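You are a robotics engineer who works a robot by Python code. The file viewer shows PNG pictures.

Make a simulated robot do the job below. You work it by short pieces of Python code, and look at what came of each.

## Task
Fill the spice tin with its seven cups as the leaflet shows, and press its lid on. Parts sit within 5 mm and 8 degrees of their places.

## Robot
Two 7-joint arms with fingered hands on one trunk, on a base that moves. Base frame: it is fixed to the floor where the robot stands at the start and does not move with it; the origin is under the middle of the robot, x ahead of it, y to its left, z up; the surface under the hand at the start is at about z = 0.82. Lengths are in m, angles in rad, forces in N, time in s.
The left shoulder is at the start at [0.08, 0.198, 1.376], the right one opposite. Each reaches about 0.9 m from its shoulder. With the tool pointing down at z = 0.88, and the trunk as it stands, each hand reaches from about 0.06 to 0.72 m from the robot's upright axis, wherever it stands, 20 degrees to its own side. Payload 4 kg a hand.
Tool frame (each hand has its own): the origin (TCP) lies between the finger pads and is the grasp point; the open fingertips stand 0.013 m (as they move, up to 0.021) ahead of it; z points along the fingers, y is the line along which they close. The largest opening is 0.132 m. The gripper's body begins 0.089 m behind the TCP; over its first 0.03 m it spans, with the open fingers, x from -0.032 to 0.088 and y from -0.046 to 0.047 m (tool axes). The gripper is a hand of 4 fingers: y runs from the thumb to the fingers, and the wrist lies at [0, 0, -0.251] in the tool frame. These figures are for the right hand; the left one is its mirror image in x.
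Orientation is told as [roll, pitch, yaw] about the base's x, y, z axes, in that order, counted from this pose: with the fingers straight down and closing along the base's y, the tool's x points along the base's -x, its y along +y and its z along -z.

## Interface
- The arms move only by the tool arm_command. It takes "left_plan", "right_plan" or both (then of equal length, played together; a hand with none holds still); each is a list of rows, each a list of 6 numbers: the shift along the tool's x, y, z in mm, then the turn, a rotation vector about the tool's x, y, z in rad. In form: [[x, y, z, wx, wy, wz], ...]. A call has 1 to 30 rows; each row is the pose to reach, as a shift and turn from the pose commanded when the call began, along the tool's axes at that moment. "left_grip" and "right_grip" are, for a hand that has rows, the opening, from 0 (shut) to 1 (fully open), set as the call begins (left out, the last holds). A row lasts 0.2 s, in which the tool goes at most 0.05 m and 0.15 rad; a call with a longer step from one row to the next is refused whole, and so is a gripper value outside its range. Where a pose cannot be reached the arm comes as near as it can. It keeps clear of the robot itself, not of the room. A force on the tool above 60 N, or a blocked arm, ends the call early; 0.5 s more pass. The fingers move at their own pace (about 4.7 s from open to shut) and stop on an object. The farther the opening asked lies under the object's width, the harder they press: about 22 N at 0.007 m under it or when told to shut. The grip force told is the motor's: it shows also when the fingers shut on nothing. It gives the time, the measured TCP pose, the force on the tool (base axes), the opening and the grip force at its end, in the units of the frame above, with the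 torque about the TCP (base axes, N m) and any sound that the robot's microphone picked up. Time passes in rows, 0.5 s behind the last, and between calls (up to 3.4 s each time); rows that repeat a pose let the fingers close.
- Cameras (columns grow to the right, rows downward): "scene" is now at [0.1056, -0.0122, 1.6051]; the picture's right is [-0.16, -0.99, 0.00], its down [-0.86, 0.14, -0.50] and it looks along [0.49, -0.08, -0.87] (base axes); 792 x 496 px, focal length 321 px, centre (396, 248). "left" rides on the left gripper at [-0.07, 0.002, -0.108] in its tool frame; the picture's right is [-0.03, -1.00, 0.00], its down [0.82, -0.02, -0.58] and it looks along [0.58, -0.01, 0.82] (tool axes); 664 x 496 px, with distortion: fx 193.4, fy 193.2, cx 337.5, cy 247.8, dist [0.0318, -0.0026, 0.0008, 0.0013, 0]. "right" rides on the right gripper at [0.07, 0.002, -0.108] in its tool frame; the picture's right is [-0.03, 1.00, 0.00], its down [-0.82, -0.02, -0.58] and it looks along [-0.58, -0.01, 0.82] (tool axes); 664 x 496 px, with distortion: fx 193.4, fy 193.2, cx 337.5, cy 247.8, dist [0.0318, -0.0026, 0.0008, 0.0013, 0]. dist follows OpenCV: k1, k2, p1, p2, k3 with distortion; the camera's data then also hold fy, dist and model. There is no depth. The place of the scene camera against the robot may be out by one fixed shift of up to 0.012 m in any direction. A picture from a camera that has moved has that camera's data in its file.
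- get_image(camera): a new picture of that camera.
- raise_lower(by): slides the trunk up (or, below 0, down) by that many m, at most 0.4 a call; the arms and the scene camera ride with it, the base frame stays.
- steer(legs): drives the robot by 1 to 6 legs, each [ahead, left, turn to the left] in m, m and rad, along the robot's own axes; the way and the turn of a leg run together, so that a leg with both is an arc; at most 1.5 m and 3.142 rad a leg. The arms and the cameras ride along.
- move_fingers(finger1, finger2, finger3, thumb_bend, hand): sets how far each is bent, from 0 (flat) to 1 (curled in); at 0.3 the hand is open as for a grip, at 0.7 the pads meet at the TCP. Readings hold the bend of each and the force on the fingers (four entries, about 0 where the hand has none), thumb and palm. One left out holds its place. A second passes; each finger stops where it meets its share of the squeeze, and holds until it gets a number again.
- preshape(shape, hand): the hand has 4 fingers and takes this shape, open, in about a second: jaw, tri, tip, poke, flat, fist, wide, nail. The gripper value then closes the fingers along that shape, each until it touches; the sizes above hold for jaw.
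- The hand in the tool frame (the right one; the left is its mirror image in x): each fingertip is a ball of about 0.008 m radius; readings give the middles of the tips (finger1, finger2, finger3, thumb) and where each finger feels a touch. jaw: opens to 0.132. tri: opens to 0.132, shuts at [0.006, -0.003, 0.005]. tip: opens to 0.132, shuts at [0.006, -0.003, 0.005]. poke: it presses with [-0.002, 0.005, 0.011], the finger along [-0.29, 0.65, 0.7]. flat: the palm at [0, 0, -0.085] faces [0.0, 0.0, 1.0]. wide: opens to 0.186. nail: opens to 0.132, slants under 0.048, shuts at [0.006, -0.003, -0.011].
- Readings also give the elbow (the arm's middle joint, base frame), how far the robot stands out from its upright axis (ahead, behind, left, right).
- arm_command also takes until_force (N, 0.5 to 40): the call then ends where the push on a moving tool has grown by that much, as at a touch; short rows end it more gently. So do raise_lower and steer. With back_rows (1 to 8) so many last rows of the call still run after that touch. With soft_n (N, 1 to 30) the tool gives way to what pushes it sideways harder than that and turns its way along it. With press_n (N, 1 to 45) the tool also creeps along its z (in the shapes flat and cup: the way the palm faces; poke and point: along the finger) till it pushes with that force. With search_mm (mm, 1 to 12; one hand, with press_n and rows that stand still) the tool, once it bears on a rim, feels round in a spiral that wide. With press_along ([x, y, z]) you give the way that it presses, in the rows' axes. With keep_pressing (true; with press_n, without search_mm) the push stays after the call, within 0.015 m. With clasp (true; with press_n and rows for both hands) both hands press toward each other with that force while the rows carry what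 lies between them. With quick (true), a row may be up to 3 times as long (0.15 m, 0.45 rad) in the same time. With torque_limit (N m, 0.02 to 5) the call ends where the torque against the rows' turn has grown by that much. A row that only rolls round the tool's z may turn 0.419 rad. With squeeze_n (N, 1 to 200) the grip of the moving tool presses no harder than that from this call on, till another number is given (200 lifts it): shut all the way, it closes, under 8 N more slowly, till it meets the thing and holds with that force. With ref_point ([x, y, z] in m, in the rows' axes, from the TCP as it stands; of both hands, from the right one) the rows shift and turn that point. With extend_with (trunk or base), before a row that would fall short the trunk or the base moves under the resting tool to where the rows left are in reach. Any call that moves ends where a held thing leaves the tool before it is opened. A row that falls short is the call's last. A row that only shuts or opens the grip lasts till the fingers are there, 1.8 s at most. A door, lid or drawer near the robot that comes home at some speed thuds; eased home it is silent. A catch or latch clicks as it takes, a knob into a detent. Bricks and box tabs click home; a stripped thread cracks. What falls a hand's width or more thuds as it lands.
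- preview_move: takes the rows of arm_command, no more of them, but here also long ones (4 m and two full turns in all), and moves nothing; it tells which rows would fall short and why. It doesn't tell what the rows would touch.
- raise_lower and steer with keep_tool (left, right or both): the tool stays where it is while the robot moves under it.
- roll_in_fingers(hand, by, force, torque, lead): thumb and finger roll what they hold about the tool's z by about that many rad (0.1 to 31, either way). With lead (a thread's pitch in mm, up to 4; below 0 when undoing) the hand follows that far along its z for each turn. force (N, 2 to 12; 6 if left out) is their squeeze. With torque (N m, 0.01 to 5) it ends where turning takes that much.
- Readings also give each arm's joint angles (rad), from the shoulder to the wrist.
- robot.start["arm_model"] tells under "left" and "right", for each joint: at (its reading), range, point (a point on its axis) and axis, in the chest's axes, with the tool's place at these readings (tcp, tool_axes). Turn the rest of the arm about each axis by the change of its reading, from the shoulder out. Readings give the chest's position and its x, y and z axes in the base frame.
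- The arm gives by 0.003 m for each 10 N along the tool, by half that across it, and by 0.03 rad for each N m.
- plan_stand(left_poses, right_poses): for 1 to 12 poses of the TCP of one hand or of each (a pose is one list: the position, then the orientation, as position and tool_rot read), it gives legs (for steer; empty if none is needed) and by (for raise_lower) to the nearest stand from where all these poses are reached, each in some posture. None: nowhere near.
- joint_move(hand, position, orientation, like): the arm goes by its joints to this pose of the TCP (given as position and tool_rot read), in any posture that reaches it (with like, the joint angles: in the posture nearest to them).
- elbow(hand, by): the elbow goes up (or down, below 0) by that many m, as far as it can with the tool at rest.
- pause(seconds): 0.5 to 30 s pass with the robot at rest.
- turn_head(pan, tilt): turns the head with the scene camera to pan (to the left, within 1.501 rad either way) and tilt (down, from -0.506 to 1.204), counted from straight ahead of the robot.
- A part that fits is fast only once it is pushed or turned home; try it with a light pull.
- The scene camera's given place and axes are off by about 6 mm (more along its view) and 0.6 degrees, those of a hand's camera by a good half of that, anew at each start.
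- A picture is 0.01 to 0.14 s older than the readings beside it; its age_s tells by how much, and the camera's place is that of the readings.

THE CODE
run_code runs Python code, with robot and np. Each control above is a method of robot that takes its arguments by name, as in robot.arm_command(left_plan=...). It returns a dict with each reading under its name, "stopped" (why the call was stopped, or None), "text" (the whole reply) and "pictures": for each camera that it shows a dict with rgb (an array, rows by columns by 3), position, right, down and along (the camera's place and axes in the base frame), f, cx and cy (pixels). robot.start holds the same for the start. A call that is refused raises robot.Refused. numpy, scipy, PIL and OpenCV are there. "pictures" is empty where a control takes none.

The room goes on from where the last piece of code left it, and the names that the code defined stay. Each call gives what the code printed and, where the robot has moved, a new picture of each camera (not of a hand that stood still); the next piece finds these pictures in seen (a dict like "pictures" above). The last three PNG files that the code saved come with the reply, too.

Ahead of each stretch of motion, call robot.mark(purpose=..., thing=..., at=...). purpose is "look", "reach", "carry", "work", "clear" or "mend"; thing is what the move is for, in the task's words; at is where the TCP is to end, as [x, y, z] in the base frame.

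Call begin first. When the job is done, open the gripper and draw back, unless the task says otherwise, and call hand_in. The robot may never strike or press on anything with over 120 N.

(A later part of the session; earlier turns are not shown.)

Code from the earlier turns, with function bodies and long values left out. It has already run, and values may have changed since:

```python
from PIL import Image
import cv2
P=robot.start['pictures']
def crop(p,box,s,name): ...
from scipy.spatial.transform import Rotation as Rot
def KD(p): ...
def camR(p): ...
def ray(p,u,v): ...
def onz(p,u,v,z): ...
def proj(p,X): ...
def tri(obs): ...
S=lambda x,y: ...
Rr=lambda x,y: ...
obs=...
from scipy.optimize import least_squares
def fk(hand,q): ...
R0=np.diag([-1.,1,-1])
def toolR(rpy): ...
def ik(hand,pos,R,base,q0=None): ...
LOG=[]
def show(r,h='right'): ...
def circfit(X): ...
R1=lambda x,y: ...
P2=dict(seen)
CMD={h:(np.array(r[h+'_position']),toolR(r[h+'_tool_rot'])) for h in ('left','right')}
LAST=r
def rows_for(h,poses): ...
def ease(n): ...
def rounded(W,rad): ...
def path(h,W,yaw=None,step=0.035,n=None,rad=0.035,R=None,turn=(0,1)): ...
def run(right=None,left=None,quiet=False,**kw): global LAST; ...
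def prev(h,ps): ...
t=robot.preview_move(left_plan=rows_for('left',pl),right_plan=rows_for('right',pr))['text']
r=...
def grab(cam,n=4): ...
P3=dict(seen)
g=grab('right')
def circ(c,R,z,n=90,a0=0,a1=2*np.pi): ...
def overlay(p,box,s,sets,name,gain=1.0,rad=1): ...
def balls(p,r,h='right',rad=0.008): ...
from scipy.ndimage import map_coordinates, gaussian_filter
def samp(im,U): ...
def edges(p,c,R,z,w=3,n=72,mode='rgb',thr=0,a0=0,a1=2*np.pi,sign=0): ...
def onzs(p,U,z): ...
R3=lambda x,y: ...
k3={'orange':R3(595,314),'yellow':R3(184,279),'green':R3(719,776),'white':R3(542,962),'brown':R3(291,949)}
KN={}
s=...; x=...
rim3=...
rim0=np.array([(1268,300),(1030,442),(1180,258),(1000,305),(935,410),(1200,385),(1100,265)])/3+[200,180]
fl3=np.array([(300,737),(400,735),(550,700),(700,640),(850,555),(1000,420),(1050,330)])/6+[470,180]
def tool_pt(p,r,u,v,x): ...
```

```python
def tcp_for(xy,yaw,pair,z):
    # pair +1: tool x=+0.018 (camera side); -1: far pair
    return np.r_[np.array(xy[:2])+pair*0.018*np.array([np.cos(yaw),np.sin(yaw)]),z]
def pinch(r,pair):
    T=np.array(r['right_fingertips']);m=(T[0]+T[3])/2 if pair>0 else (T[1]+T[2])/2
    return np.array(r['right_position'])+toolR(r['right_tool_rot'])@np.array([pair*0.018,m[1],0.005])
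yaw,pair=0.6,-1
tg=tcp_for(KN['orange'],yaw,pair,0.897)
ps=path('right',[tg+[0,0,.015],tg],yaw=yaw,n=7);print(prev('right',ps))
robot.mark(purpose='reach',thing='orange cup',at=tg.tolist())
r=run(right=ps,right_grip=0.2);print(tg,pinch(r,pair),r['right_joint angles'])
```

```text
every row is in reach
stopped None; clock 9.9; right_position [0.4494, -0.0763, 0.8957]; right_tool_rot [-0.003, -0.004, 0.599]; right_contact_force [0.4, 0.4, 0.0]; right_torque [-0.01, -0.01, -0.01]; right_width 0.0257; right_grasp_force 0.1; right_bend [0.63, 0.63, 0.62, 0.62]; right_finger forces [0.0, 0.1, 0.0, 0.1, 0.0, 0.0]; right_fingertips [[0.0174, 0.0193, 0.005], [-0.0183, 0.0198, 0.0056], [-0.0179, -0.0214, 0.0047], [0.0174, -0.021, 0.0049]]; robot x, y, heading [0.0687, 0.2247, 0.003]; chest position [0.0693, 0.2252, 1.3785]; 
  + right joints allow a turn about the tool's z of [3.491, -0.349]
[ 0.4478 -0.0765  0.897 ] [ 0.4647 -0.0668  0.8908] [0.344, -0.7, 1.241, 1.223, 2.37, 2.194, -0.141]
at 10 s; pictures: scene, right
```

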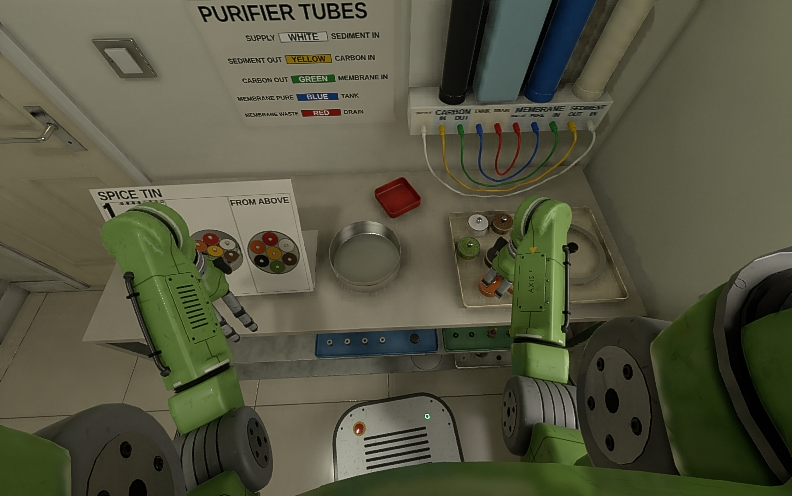

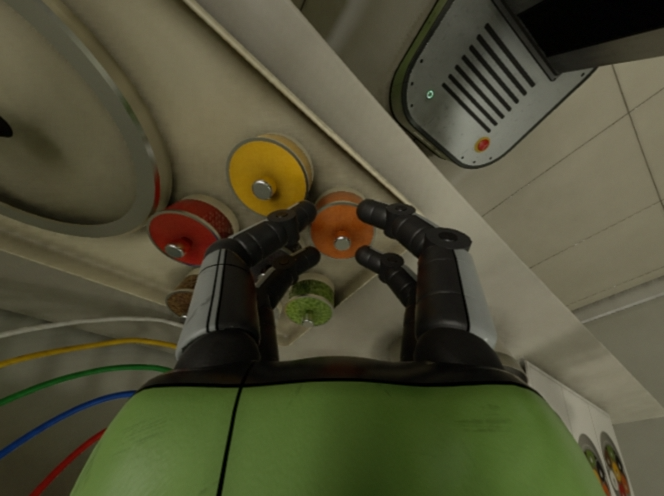

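```python
P4=dict(seen);r4=r
p=P4['right']
overlay(p,(140,120,420,340),5,[balls(p,r)]+[np.r_[circ(KN[k],.029,.8615,50),circ(KN[k],.007,.874,16)] for k in ('orange','yellow','red','green')],'a.png',1.5)
def cupfit(p,c,z=.8615,R=.027,thr=4,w=3.5):
    x=np.r_[c[:2],R]
    for it in range(3):
        e=edges(p,x[:2],x[2],z,mode='lab',thr=thr,w=w if it==0 else 2);X=onzs(p,e,z)[:,:2]
        s=least_squares(lambda x:1000*(np.linalg.norm(X-x[:2],axis=1)-x[2]),x,loss='cauchy',f_scale=.3,x_scale=.001);x=s.x
    return x,int((np.abs(s.fun)<.6).sum())
for k in ('orange','yellow','red','green'): print(k,KN[k],cupfit(p,KN[k]),cupfit(P3['right'],KN[k]),cupfit(P['right'],KN[k]))
```

```text
orange [ 0.4626 -0.0663  0.8742] (array([ 0.4611, -0.0656,  0.0268]), 55) (array([ 0.462 , -0.0665,  0.0271]), 72) (array([ 0.4625, -0.0662,  0.0261]), 70)
yellow [ 0.4551 -0.1358  0.8743] (array([ 0.4542, -0.1343,  0.0271]), 57) (array([ 0.4554, -0.1353,  0.0271]), 72) (array([ 0.4558, -0.1355,  0.0268]), 72)
red [ 0.5438 -0.1782  0.874 ] (array([ 0.5416, -0.1759,  0.0268]), 49) (array([ 0.5416, -0.1785,  0.0286]), 24) (array([ 0.5443, -0.1774,  0.0265]), 62)
green [ 0.5746 -0.0384  0.8744] (array([ 0.573 , -0.0384,  0.0268]), 60) (array([ 0.5737, -0.039 ,  0.0269]), 47) (array([ 0.575 , -0.0386,  0.0264]), 51)
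at 10 s; pictures: a.png
```

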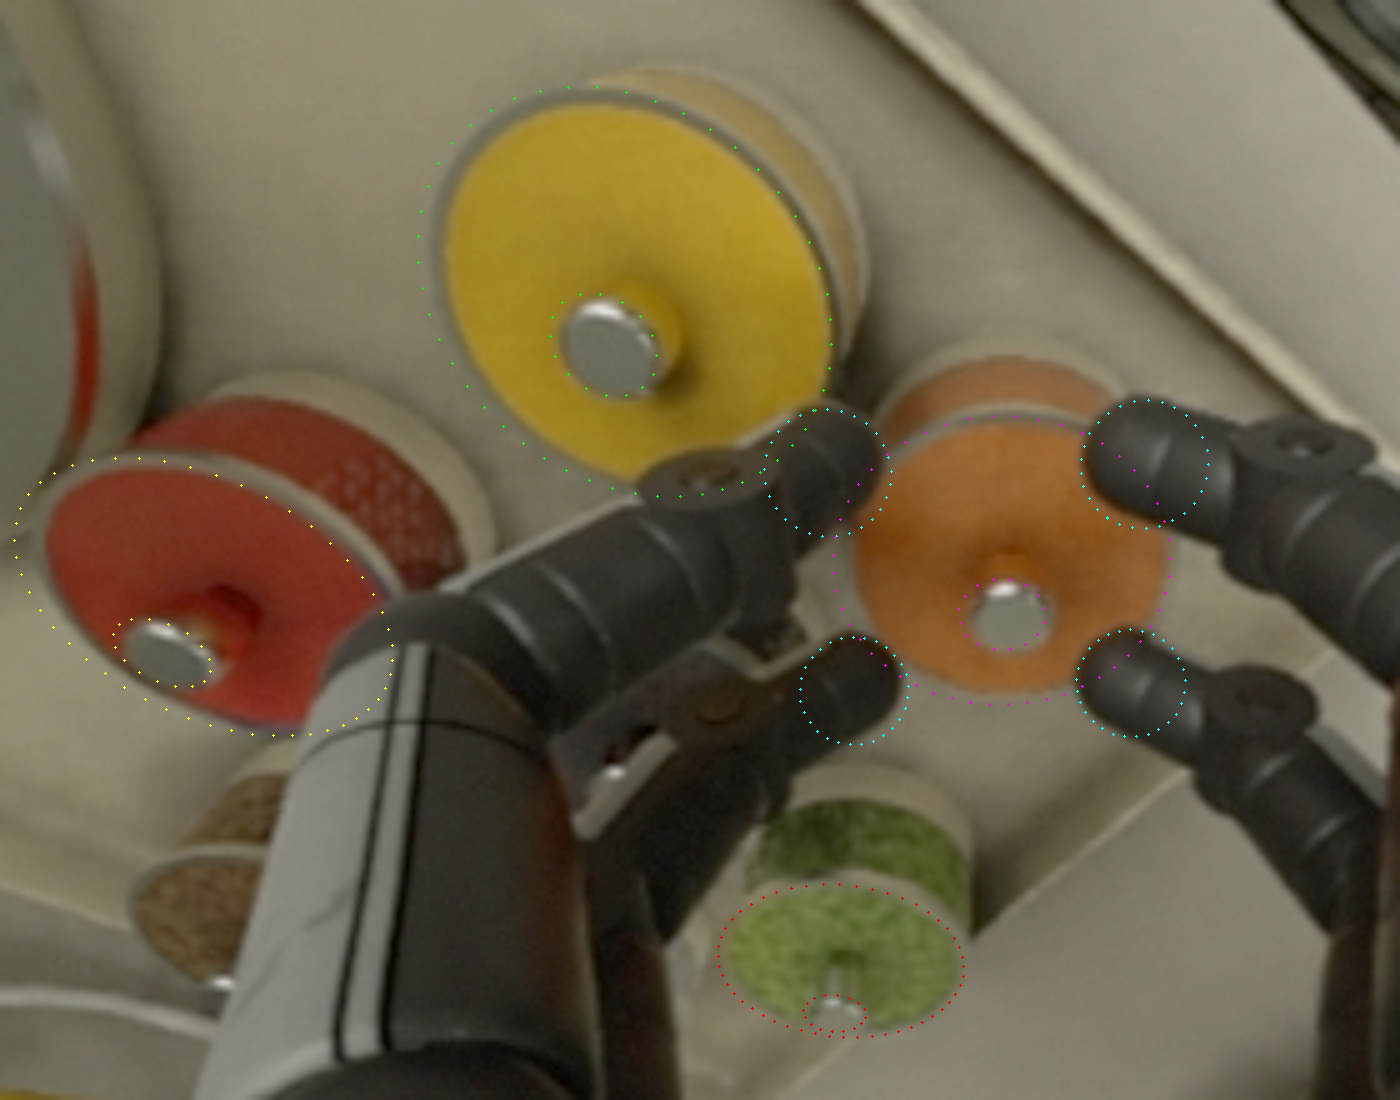

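```python
def here(): return np.array(LAST['right_position'])
def rel(ds,R=None):
    p0,Rc=CMD['right'];return [(p0+np.array(d,float),Rc if R is None else R) for d in ds]
dx,dy=-.0023,.0019
z0=here()[2]
zs=[.891,.886,.882,.879,.877,.8758,.8748,.8738,.8728,.8718,.8708]
ps=rel([[dx*min(1,(i+1)/2),dy*min(1,(i+1)/2),z-z0] for i,z in enumerate(zs)])
robot.mark(purpose='reach',thing='orange cup',at=[0.447,-0.0745,0.874])
r=run(right=ps,until_force=2.5);print(pinch(r,pair));print(r['text'])
```

```text
(resync) right
stopped stopped in row 7 (right hand): the force on the tool changed by as much as was asked; the commanded pose now lies on the row's line, as far along as the tool got; clock 11.7; right_position [0.4452, -0.076, 0.8783]; right_tool_rot [-0.002, -0.004, 0.599]; right_contact_force [0.3, 0.1, -0.4]; right_torque [-0.01, -0.04, 0.0]; right_width 0.0257; right_grasp_force 0.1; right_bend [0.63, 0.63, 0.62, 0.62]; right_finger forces [0.0, 0.0, 0.1, 0.0, 0.1, 0.0]; right_fingertips [[0.0174, 0.0193, 0.005], [-0.0183, 0.0198, 0.0056], [-0.0179, -0.0214, 0.0047], [0.0174, -0.021, 0.0049]]; robot x, y, heading [0.0687, 0.2247, 0.003]; chest position [0.0692, 0.2253, 1.3785]; 
  + right joints allow a turn about the tool's z of [3.316, -0.524]
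  + stopped in row 7 (right hand) the force on the tool changed by as much as was asked; the commanded pose now lies on the row's line, as far along as the tool got
[ 0.4605 -0.0665  0.8734]
clock: 11.7
left_position: [0.4577, 0.5186, 0.9801]
left_tool_rot: [0.003, 0.004, 2.004]
left_contact_force: [0.0, 0.6, 0.0]
left_torque: [0.0, 0.0, -0.02]
left_width: 0.1318
left_grasp_force: 0.0
left_shape: jaw
left_bend: [0.3, 0.3, 0.3, 0.3]
left_finger forces: [0.0, 0.0, 0.0, 0.0, 0.0, 0.0]
left_fingertips: [[-0.0183, 0.0741, 0.0052], [0.0186, 0.074, 0.0059], [0.0185, -0.0722, 0.0054], [-0.0174, -0.0743, 0.0054]]
left_joint angles: [0.304, -0.695, 1.405, 1.267, 2.07, 2.613, -0.948]
left_elbow: [0.1781, 0.4305, 1.1448]
right_position: [0.4452, -0.076, 0.8783]
right_tool_rot: [-0.002, -0.004, 0.599]
right_contact_force: [0.3, 0.1, -0.4]
right_torque: [-0.01, -0.04, 0.0]
right_width: 0.0257
right_grasp_force: 0.1
right_shape: tip
right_bend: [0.63, 0.63, 0.62, 0.62]
right_finger forces: [0.0, 0.0, 0.1, 0.0, 0.1, 0.0]
right_fingertips: [[0.0174, 0.0193, 0.005], [-0.0183, 0.0198, 0.0056], [-0.0179, -0.0214, 0.0047], [0.0174, -0.021, 0.0049]]
right_joint angles: [0.339, -0.689, 1.189, 1.232, 2.403, 2.138, -0.103]
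right_elbow: [0.1527, 0.027, 1.1183]
right joints allow a turn about the tool's z of: [3.316, -0.524]
trunk travel left (down, up): [-0.787, 0.053]
robot x, y, heading: [0.0687, 0.2247, 0.003]
stands out: [0.477, 0.275, 0.383, 0.368]
chest position: [0.0692, 0.2253, 1.3785]
chest axes: [[1.0, 0.0038, -0.0012], [-0.0038, 1.0, 0.0], [0.0012, 0.0, 1.0]]
head pan, tilt: [-0.162, 1.049]
stopped in row 7 (right hand): the force on the tool changed by as much as was asked; the commanded pose now lies on the row's line, as far along as the tool got
at 12 s; pictures: scene, right
```

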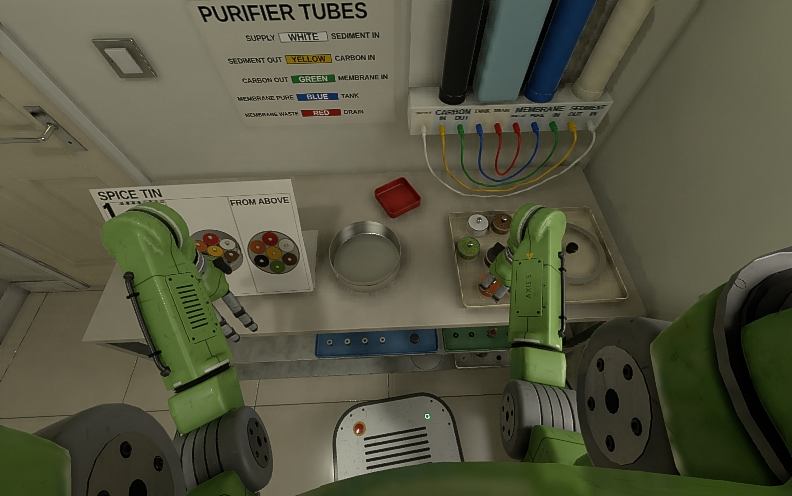

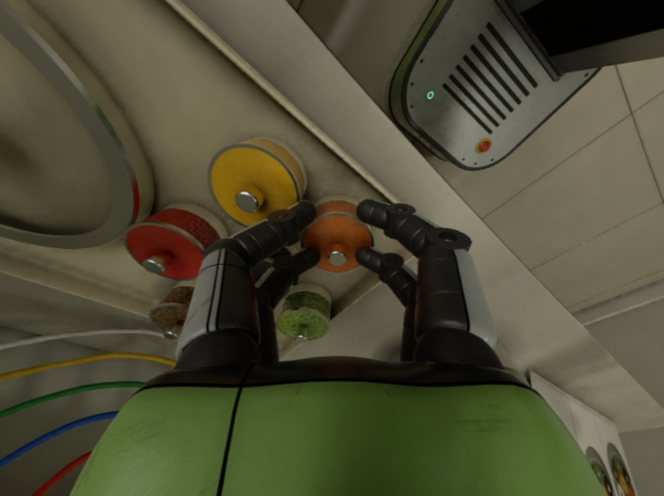

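```python
P5=dict(seen);r5=r
p=P5['right']
overlay(p,(280,185,400,290),10,[balls(p,r)]+[np.r_[circ(KN[k],.029,.8615,50),circ(KN[k],.007,.874,16)] for k in ('orange',)],'a.png',1.5)
for k in ('orange','yellow','red','green'): print(k,KN[k],cupfit(p,KN[k]),cupfit(P4['right'],KN[k]))
crop(p,(115,130,320,300),6,'b.png')
for q,rr in ((P3,LOG[0]),(P4,r4),(P5,r5)):
    Rm=toolR(rr['right_tool_rot']);print(Rm.T@(q['right']['position']-rr['right_position']),Rm.T@q['right']['along'])
    a,b,_=fk('right',rr['right_joint angles']);print(np.array(rr['chest position'])+np.array(rr['chest axes']).T@a,rr['right_position'])
```

```text
orange [ 0.4626 -0.0663  0.8742] (array([ 0.4616, -0.0642,  0.0269]), 53) (array([ 0.4611, -0.0656,  0.0268]), 55)
yellow [ 0.4551 -0.1358  0.8743] (array([ 0.4548, -0.1331,  0.0271]), 52) (array([ 0.4542, -0.1343,  0.0271]), 57)
red [ 0.5438 -0.1782  0.874 ] (array([ 0.5424, -0.1745,  0.0269]), 56) (array([ 0.5416, -0.1759,  0.0268]), 49)
green [ 0.5746 -0.0384  0.8744] (array([ 0.5735, -0.0368,  0.027 ]), 64) (array([ 0.573 , -0.0384,  0.0268]), 60)
[ 0.071   0.0016 -0.1076] [-0.5793 -0.0147  0.815 ]
[ 0.4769 -0.0675  0.9351] [0.4787, -0.0677, 0.9343]
[ 0.0712  0.0009 -0.1086] [-0.5774 -0.0157  0.8163]
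[ 0.4475 -0.0774  0.8966] [0.4494, -0.0763, 0.8957]
[ 0.0682  0.0029 -0.1092] [-0.5775 -0.0141  0.8163]
[ 0.4456 -0.0752  0.8809] [0.4452, -0.076, 0.8783]
at 12 s; pictures: a.png, b.png
```

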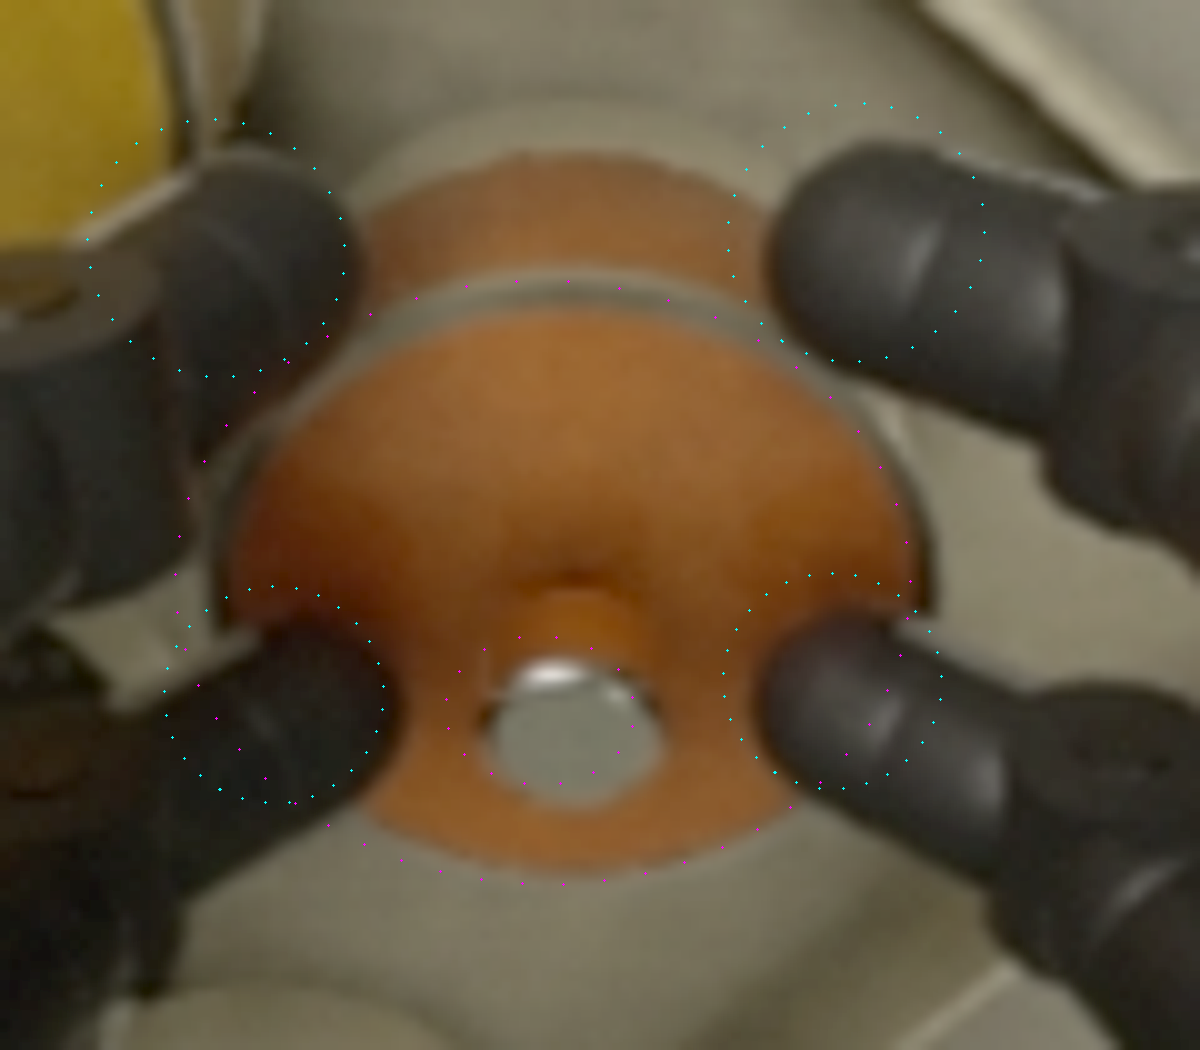

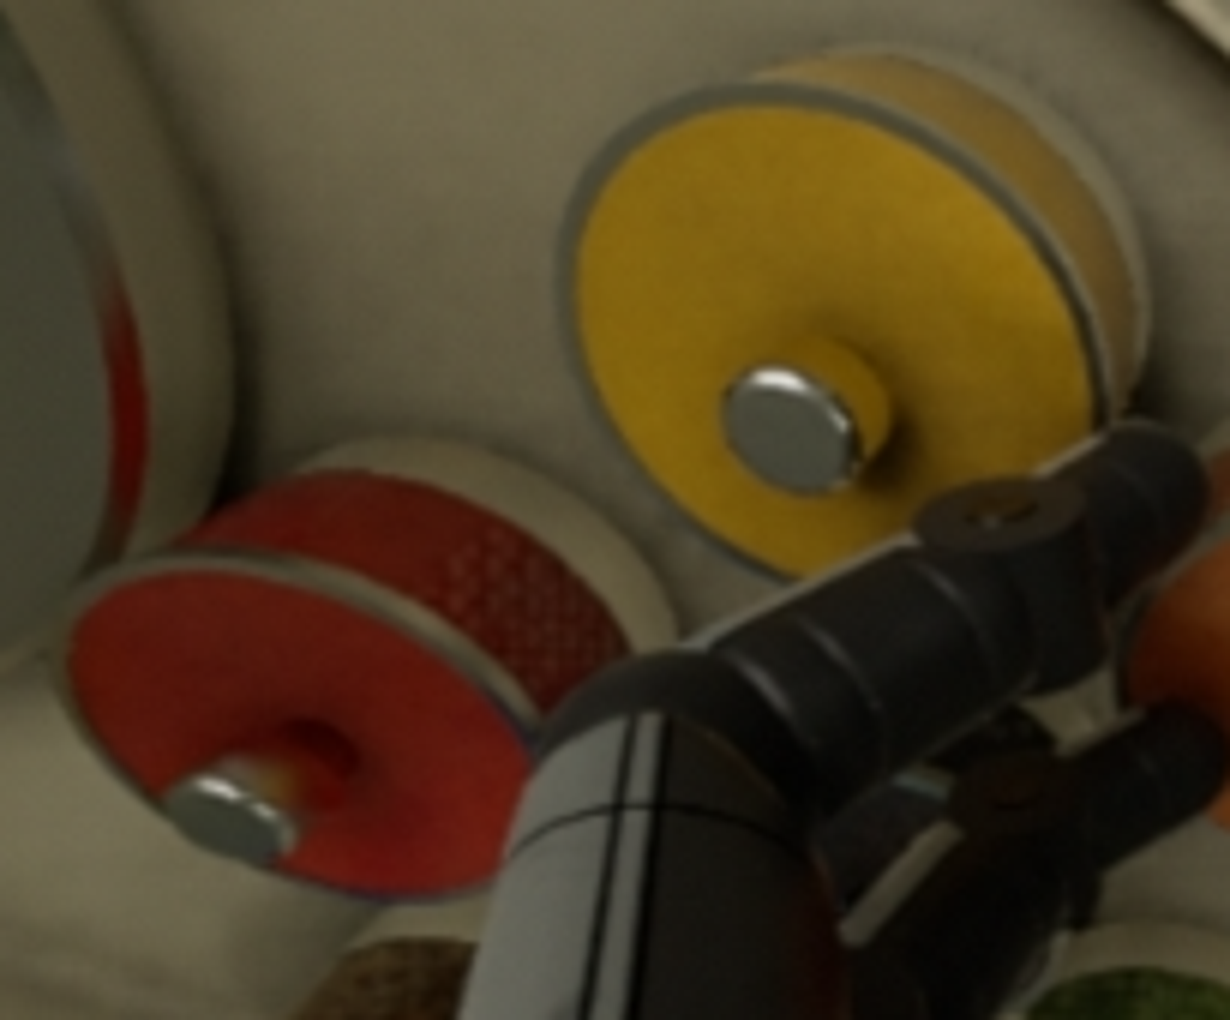

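```python
CAMT=np.array([0.07,0.002,-0.108])
A=[toolR(rr['right_tool_rot']).T@camR(q['right']) for q,rr in ((P,robot.start),(P3,LOG[0]),(P4,r4),(P5,r5))]
RC=Rot.from_matrix(A).mean().as_matrix();print(RC,[Rot.from_matrix(a@RC.T).as_rotvec() for a in A])
def toolcam(p,t=CAMT,R=None):
    R=RC if R is None else R
    q=dict(p);q['position']=np.array(t);q['right'],q['down'],q['along']=R.T;return q
def tips(w): return np.array([[.018,w/2+.008,.005],[-.018,w/2+.008,.005],[-.018,-w/2-.008,.005],[.018,-w/2-.008,.005]])
def balls2(p,T,rad=.008):
    out=[]
    for t in T:
        d=t-p['position'];d/=np.linalg.norm(d);a=np.cross(d,[0,1,0.1]);a/=np.linalg.norm(a);b=np.cross(d,a)
        out+=[t+rad*(a*np.cos(x)+b*np.sin(x)) for x in np.linspace(0,6.28,40)]
    return np.array(out)
q=toolcam(P['right']);overlay(q,(195,185,275,285),8,[balls2(q,tips(.1319))],'a1.png',1.8);overlay(q,(410,185,490,285),8,[balls2(q,tips(.1319))],'a2.png',1.8)
Image.fromarray(np.hstack([np.array(Image.open(f)) for f in('a1.png','a2.png')])).save('a.png')
q=toolcam(P4['right']);overlay(q,(280,185,400,290),10,[balls2(q,tips(.0257))],'b.png',1.8)
q=toolcam(P3['right']);overlay(q,(275,185,405,290),10,[balls2(q,tips(.0359))],'c.png',1.8)
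```

```text
[[-0.0252 -0.8157 -0.5779]
 [ 0.9997 -0.0204 -0.0148]
 [ 0.0003 -0.5781  0.816 ]] [array([ 0.0003,  0.0004, -0.0006]), array([ 0.0005, -0.0017, -0.0008]), array([-0.0004,  0.0006,  0.0021]), array([-0.0004,  0.0006, -0.0007])]
at 12 s; pictures: a.png, b.png, c.png
```

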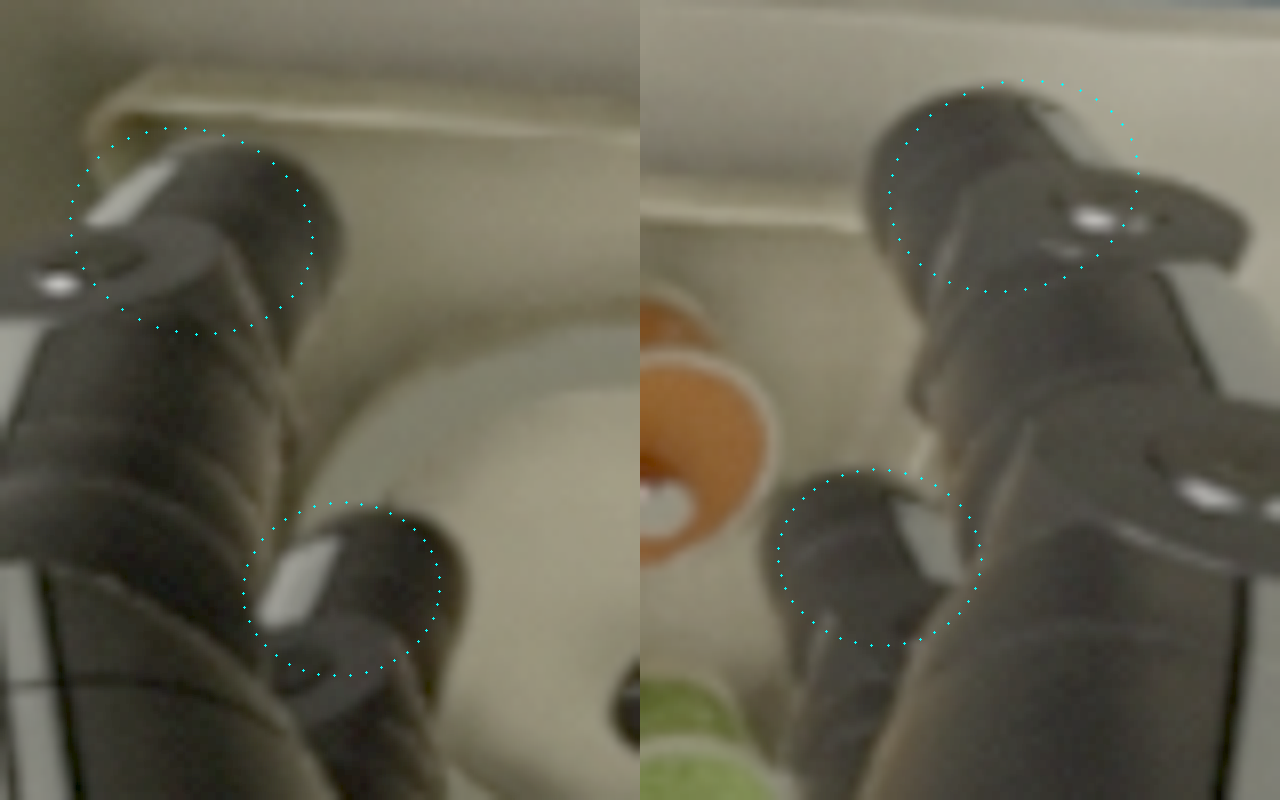

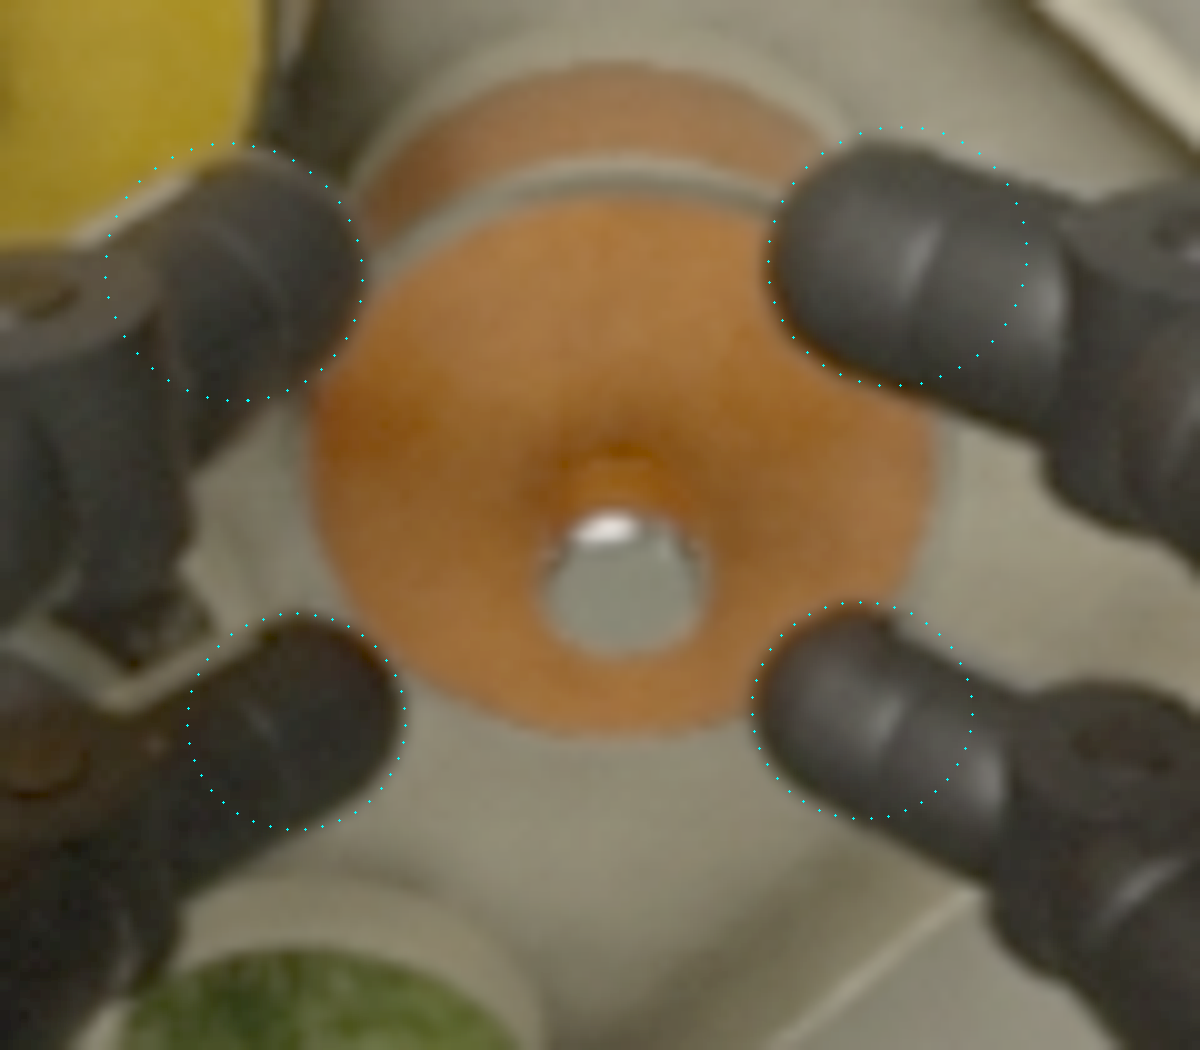

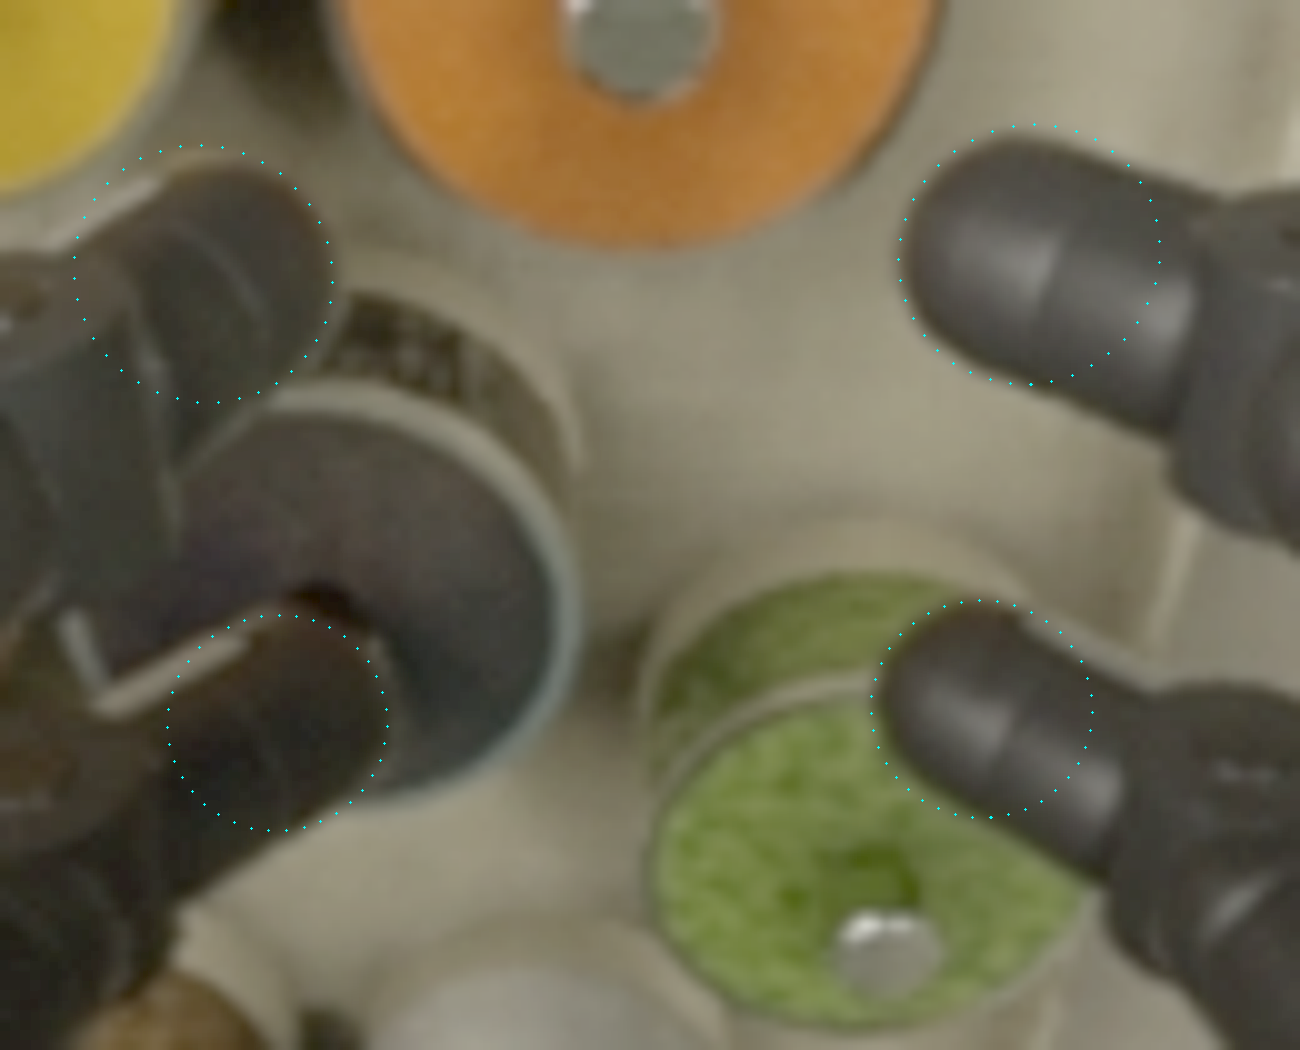

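```python
def tipedges(p,w,t):
    q=toolcam(p,t);im=gaussian_filter(p['rgb'].astype(float).mean(2,keepdims=True),(.5,.5,0));out=[]
    for T in tips(w):
        U=proj(q,balls2(q,[T]));c=proj(q,T)[0]
        for u in U:
            n=(u-c)/np.linalg.norm(u-c)
            if -np.sign(T[1])*n[0]<0.15 or n[1]>(0.75 if w<.1 else 0.0): continue
            s=np.arange(-2.5,2.51,.1);Q=u+s[:,None]*n;g=(samp(im,Q+.6*n)-samp(im,Q-.6*n))[:,0];i=g.argmax()
            if 0<i<len(s)-1 and g[i]>12: out.append(np.r_[Q[i],T])
    return out
t0=CAMT-0.004*RC[:,2]
TE=np.array(tipedges(P['right'],.1319,t0)+tipedges(P2['right'],.1319,t0)+tipedges(P3['right'],.0359,t0)+tipedges(P4['right'],.0257,t0)+tipedges(P5['right'],.0257,t0))
def fixcam(p,dt,dr,jit=None):
    q=dict(p);Rm=camR(p);q['position']=np.array(p['position'])+Rm@dt
    R2=Rm@Rot.from_rotvec(dr).as_matrix()
    if jit is not None: q['position']=q['position']+jit[:3];R2=Rot.from_rotvec(jit[3:]).as_matrix()@R2
    q['right'],q['down'],q['along']=R2.T;return q
def dirs(p,U):
    K,D=KD(p);x=cv2.undistortPointsIter(np.array(U,float).reshape(-1,1,2),K,D,None,None,(3,50,1e-9))[:,0]
    d=np.c_[x,np.ones(len(x))]@camR(p).T;return d/np.linalg.norm(d,axis=1)[:,None]
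views=[P['right'],P2['right'],P3['right'],P4['right'],P5['right']]
names=['orange','yellow','red','green'];OB=[]
for vi,p in enumerate(views):
    for ci,k in enumerate(names):
        x,n=cupfit(p,KN[k])
        if n<44: continue
        e=edges(p,x[:2],x[2],.8615,mode='lab',thr=4,w=2);d=np.linalg.norm(onzs(p,e,.8615)[:,:2]-x[:2],axis=1)-x[2]
        OB.append((vi,ci,e[np.abs(d)<.0007][::2]))
def res(x):
    dt,dr,rb,z,R,bias=x[:3],x[3:6],x[6],x[7],x[8],x[9];C=x[10:18].reshape(4,2);J=x[18:].reshape(-1,6)
    q=fixcam(toolcam(P['right']),dt,dr);d=dirs(q,TE[:,:2]);v=TE[:,2:]-q['position']
    out=[(np.linalg.norm(np.cross(d,v),axis=1)-rb)/.0006,dt/.003,dr/.006,(J/np.array([.0008]*3+[.0015]*3)).ravel()]
    for vi,ci,e in OB:
        q=fixcam(views[vi],dt,dr,J[vi]);X=onzs(q,e,z);rng=np.linalg.norm(X-q['position'],axis=1)
        out.append((np.linalg.norm(X[:,:2]-C[ci],axis=1)-R-bias*rng)/(rng*.0025))
    return np.concatenate(out)
x0=np.r_[0,0,-.004,0,0,0,.008,.865,.027,0,np.array([KN[k][:2] for k in names]).ravel(),np.zeros(6*len(views))]
s=least_squares(res,x0,x_scale=.001,loss='soft_l1');x=s.x
print('dt',x[:3],'dr',x[3:6],'rb,z,R,bias',x[6:10]);print(x[10:18].reshape(4,2));print(x[18:].reshape(-1,6))
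print(np.sqrt(np.diag(np.linalg.inv(s.jac.T@s.jac)))[:10])
DT,DR=x[:3].copy(),x[3:6].copy();ZC=x[7]
fc=lambda p:fixcam(p,DT,DR)
def tcp_cam(p):
    Rm=camR(p)@RC.T;return np.array(p['position'])-Rm@CAMT,Rm
p=P5['right'];t,Rm=tcp_cam(p);print('tcp',t,'pinch',t+Rm@[-.018,0,.005],cupfit(fc(p),[.46,-.066],z=ZC))
print(tri([(fc(P5['right']),280+57.3,185+73.6),(fc(P4['right']),280+62.3,185+58.3),(fc(P3['right']),339,187.8),(fc(P['right']),412,248.3)]))
```

```text
Traceback (most recent call last):
  File "code21", line 26, in <module>
    x,n=cupfit(p,KN[k])
        ~~~~~~^^^^^^^^^
  File "code17", line 8, in cupfit
    e=edges(p,x[:2],x[2],z,mode='lab',thr=thr,w=w if it==0 else 2);X=onzs(p,e,z)[:,:2]
                                                                     ~~~~^^^^^^^
  File "code14", line 22, in onzs
    K,D=KD(p);x=cv2.undistortPointsIter(np.array(U,float).reshape(-1,1,2),K,D,None,None,(3,50,1e-9))[:,0]
                ~~~~~~~~~~~~~~~~~~~~~~~^^^^^^^^^^^^^^^^^^^^^^^^^^^^^^^^^^^^^^^^^^^^^^^^^^^^^^^^^^^^^
cv2.error: OpenCV(4.12.0) /io/opencv/modules/calib3d/src/undistort.dispatch.cpp:347: error: (-215:Assertion failed) CV_IS_MAT(_src) && CV_IS_MAT(_dst) && (_src->rows == 1 || _src->cols == 1) && (_dst->rows == 1 || _dst->cols == 1) && _src->cols + _src->rows - 1 == _dst->rows + _dst->cols - 1 && (CV_MAT_TYPE(_src->type) == CV_32FC2 || CV_MAT_TYPE(_src->type) == CV_64FC2) && (CV_MAT_TYPE(_dst->type) == CV_32FC2 || CV_MAT_TYPE(_dst->type) == CV_64FC2) in function 'cvUndistortPointsInternal'
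at 12 s; pictures: none, as the robot has not moved
```

```python
def cupfit(p,c,z=.8615,R=.027,thr=4,w=3.5,mode='lab',sign=0):
    x=np.r_[c[:2],R]
    for it in range(3):
        e=edges(p,x[:2],x[2],z,mode=mode,thr=thr,w=w if it==0 else 2,sign=sign)
        if len(e)<8: return x,0
        X=onzs(p,e,z)[:,:2]
        s=least_squares(lambda x:1000*(np.linalg.norm(X-x[:2],axis=1)-x[2]),x,loss='cauchy',f_scale=.3,x_scale=.001);x=s.x
    return x,int((np.abs(s.fun)<.6).sum())
OB=[]
for vi,p in enumerate(views):
    for ci,k in enumerate(names):
        x,n=cupfit(p,KN[k])
        if n<44: continue
        e=edges(p,x[:2],x[2],.8615,mode='lab',thr=4,w=2);d=np.linalg.norm(onzs(p,e,.8615)[:,:2]-x[:2],axis=1)-x[2]
        OB.append((vi,ci,e[np.abs(d)<.0007][::2]))
def res(x):
    dt,dr,rb,z,R,bias=x[:3],x[3:6],x[6],x[7],x[8],x[9];C=x[10:18].reshape(4,2);J=x[18:].reshape(-1,6)
    q=fixcam(toolcam(P['right']),dt,dr);d=dirs(q,TE[:,:2]);v=TE[:,2:]-q['position']
    out=[(np.linalg.norm(np.cross(d,v),axis=1)-rb)/.0006,dt/.003,dr/.006,(J/np.array([.0008]*3+[.0015]*3)).ravel()]
    for vi,ci,e in OB:
        q=fixcam(views[vi],dt,dr,J[vi]);X=onzs(q,e,z);rng=np.linalg.norm(X-q['position'],axis=1)
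        out.append((np.linalg.norm(X[:,:2]-C[ci],axis=1)-R-bias*rng)/(rng*.0025))
    return np.concatenate(out)
x0=np.r_[0,0,-.004,0,0,0,.008,.865,.027,0,np.array([KN[k][:2] for k in names]).ravel(),np.zeros(6*len(views))]
s=least_squares(res,x0,x_scale=.001,loss='soft_l1');x=s.x
print('dt',x[:3],'dr',x[3:6],'rb,z,R,bias',x[6:10]);print(x[10:18].reshape(4,2));print(x[18:].reshape(-1,6))
print(np.sqrt(np.diag(np.linalg.inv(s.jac.T@s.jac)))[:10])
DT,DR=x[:3].copy(),x[3:6].copy();ZC=x[7]
fc=lambda p:fixcam(p,DT,DR)
def tcp_cam(p):
    Rm=camR(p)@RC.T;return np.array(p['position'])-Rm@CAMT,Rm
p=P5['right'];t,Rm=tcp_cam(p);print('tcp',t,'pinch',t+Rm@[-.018,0,.005],cupfit(fc(p),[.46,-.066],z=ZC))
print(tri([(fc(P5['right']),280+57.3,185+73.6),(fc(P4['right']),280+62.3,185+58.3),(fc(P3['right']),339,187.8),(fc(P['right']),412,248.3)]))
```

```text
dt [ 0.      0.0009 -0.0052] dr [ 0.0027 -0.0011  0.003 ] rb,z,R,bias [ 0.0077  0.8648  0.0278 -0.0031]
[[ 0.4604 -0.0659]
 [ 0.4533 -0.1355]
 [ 0.5416 -0.1777]
 [ 0.5732 -0.0387]]
[[-0.0004 -0.0001  0.      0.0008 -0.0001 -0.0002]
 [-0.0005 -0.0001 -0.0011 -0.0001  0.0011 -0.0001]
 [ 0.0004  0.0004  0.0001  0.0008 -0.0012 -0.001 ]
 [ 0.0006  0.0005  0.0004  0.0002 -0.0004  0.0015]
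 [-0.     -0.0006  0.0001 -0.0003 -0.0006 -0.0002]]
[0.0003 0.0003 0.0004 0.0017 0.0019 0.0015 0.0001 0.001  0.0002 0.0004]
tcp [ 0.4461 -0.0742  0.8794] pinch [ 0.461  -0.064   0.8745] (array([ 0.4602, -0.0653,  0.0272]), 54)
(array([ 0.4596, -0.0663,  0.8795]), [np.float64(1.2), np.float64(0.6), np.float64(0.1), np.float64(0.7)])
at 12 s; pictures: none, as the robot has not moved
```

```python
def snap(cam='right'): return robot.get_image(camera=cam)['pictures'][cam]
def go(ps,**kw):
    global LAST,PIC
    r=robot.arm_command(right_plan=rows_for('right',ps),**kw);LAST=r;LOG.append(r)
    PIC=snap();t,Rm=tcp_cam(PIC)
    if r['stopped'] or 'press_n' in kw or 'soft_n' in kw or np.linalg.norm(t-ps[-1][0])>0.004:
        CMD['right']=(t,ps[-1][1]);print('(resync)',end=' ')
    else: CMD['right']=(np.array(ps[-1][0]),ps[-1][1])
    print('t',r['clock'],'stop',(r['stopped'] or '')[:60],'tcp',t,'err',(1000*(t-ps[-1][0])).round(1),'rot',Rot.from_matrix(Rm@R0).as_euler('xyz'),'F',r['right_contact_force'],'T',r['right_torque'],'w',r['right_width'],'gf',r['right_grasp_force'],r['right_finger forces'])
    for k in r:
        if k not in robot.start and 'joints allow' not in k and 'stopped' not in k: print('  +',k,r[k])
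    return r
CMD['right']=(t,toolR([0,0,.6]))
robot.mark(purpose='reach',thing='orange cup',at=[0.4451,-0.0755,0.879])
r=go(rel([[-.001,-.0013,-.0005]]*4),right_grip=0,squeeze_n=16);print(r['right_fingertips'],r['right_bend'])
crop(PIC,(280,185,400,290),9,'a.png')
```

```text
t 12.9 stop  tcp [ 0.4456 -0.077   0.8794] err [ 0.5 -1.5  0.4] rot [-0.0032 -0.0037  0.5997] F [0.0, -1.4, 2.0] T [-0.04, -0.06, -0.01] w 0.0005 gf 9.1 [0.0, 0.7, 2.7, 0.1, 0.1, 0.0]
  + left_mean force [0.02, 0.13, 0.16]
  + right_mean force [0.11, 0.05, 1.74]
  + right_touch [None, [-0.0192, 0.0059, 0.006], [-0.017, -0.0108, 0.0117], None]
[[0.0173, 0.0073, 0.0049], [-0.018, 0.0125, 0.0065], [-0.0181, -0.0143, 0.0064], [0.0179, -0.007, 0.006]] [0.7, 0.67, 0.66, 0.7]
at 13 s; pictures: scene, right, a.png
```

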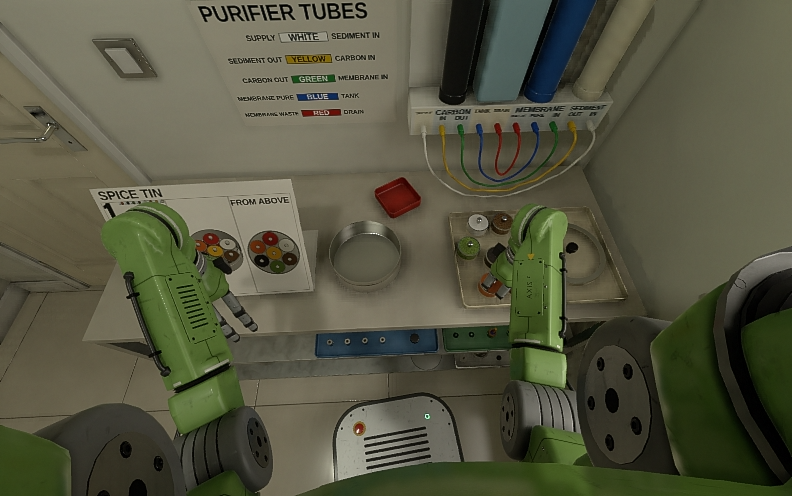

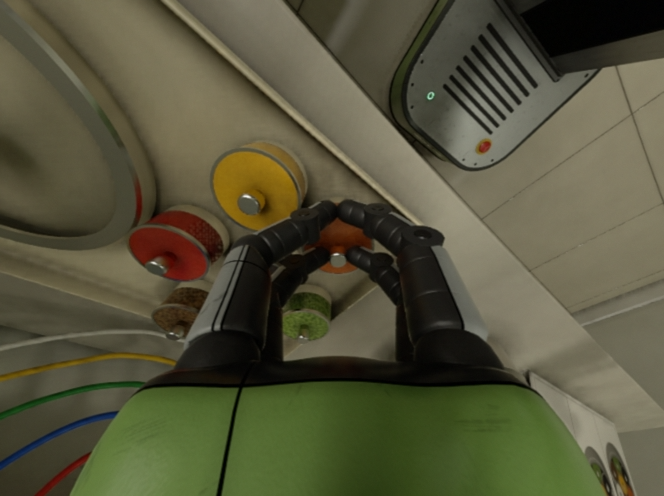

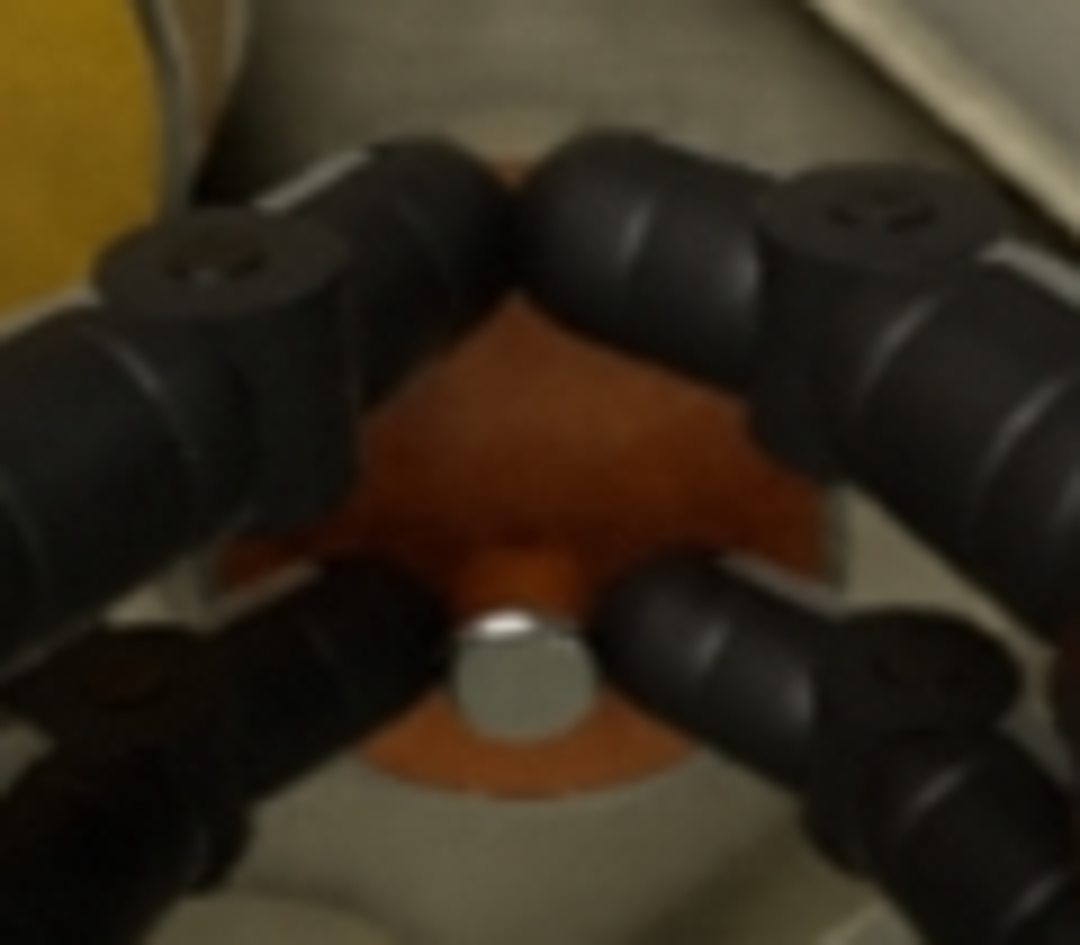

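```python
r=robot.pause(seconds=0.5);LAST=r;show(r)
```

```text
stopped None; clock 13.4; right_position [0.4447, -0.0767, 0.879]; right_tool_rot [-0.004, -0.003, 0.6]; right_contact_force [-0.4, -0.2, 0.9]; right_torque [0.0, -0.05, 0.01]; right_width 0.0028; right_grasp_force 2.7; right_bend [0.71, 0.68, 0.67, 0.71]; right_finger forces [0.0, 9.5, 8.9, 0.0, 0.0, 0.0]; right_fingertips [[0.0177, 0.0049, 0.0041], [-0.0181, 0.0104, 0.0057], [-0.0179, -0.0128, 0.0053], [0.0185, -0.0063, 0.0039]]; robot x, y, heading [0.0687, 0.2247, 0.003]; chest position [0.069, 0.2254, 1.3785]; 
  + left_mean force [0.11, -0.15, -0.04]
  + right_mean force [-0.31, 0.61, 1.08]
  + right_touch [None, [-0.0185, 0.0063, 0.0053], [-0.0183, -0.0078, 0.0058], None]
at 13 s; pictures: scene
```

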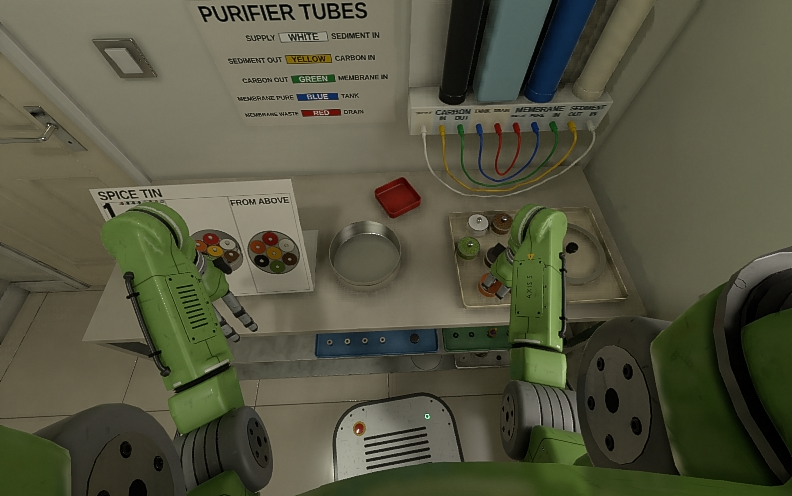

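```python
for z in (.88,.885,.89): print(z,circfit(onzs(fc(P3['right']),rim3,z)),circfit(onzs(fc(P['right']),rim0,z)))
robot.mark(purpose='carry',thing='orange cup',at=[0.447,-0.072,0.955])
p0=CMD['right'][0]
r=go(rel([[0,0,d] for d in (.003,.009,.019,.033,.05,.066,.076)]))
print(r.get('right_touch'))
crop(PIC,(280,185,400,290),9,'a.png')
```

```text
0.88 (array([0.5952, 0.2446]), np.float64(0.09302422954896265), np.float64(0.000714718056930111)) (array([0.5932, 0.2452]), np.float64(0.09083179582888942), np.float64(0.002955019832708014))
0.885 (array([0.5895, 0.2353]), np.float64(0.09023865969287467), np.float64(0.0006933161374018651)) (array([0.5871, 0.2371]), np.float64(0.08912680760856226), np.float64(0.002899551657058553))
0.89 (array([0.5839, 0.226 ]), np.float64(0.08745308983678841), np.float64(0.000671914217873615)) (array([0.5809, 0.229 ]), np.float64(0.08742181938824027), np.float64(0.0028440834814090427))
t 15.3 stop  tcp [ 0.4443 -0.0756  0.9523] err [-0.9 -0.1 -2.6] rot [-0.004  -0.0028  0.5982] F [0.2, -0.3, -1.6] T [0.05, 0.02, -0.01] w 0.0059 gf 2.7 [0.0, 4.3, 4.3, 0.1, 0.1, 0.0]
  + right_touch [None, [-0.0187, 0.0056, 0.0052], [-0.0176, -0.0078, 0.0058], None]
[None, [-0.0187, 0.0056, 0.0052], [-0.0176, -0.0078, 0.0058], None]
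at 15 s; pictures: scene, right, a.png
```

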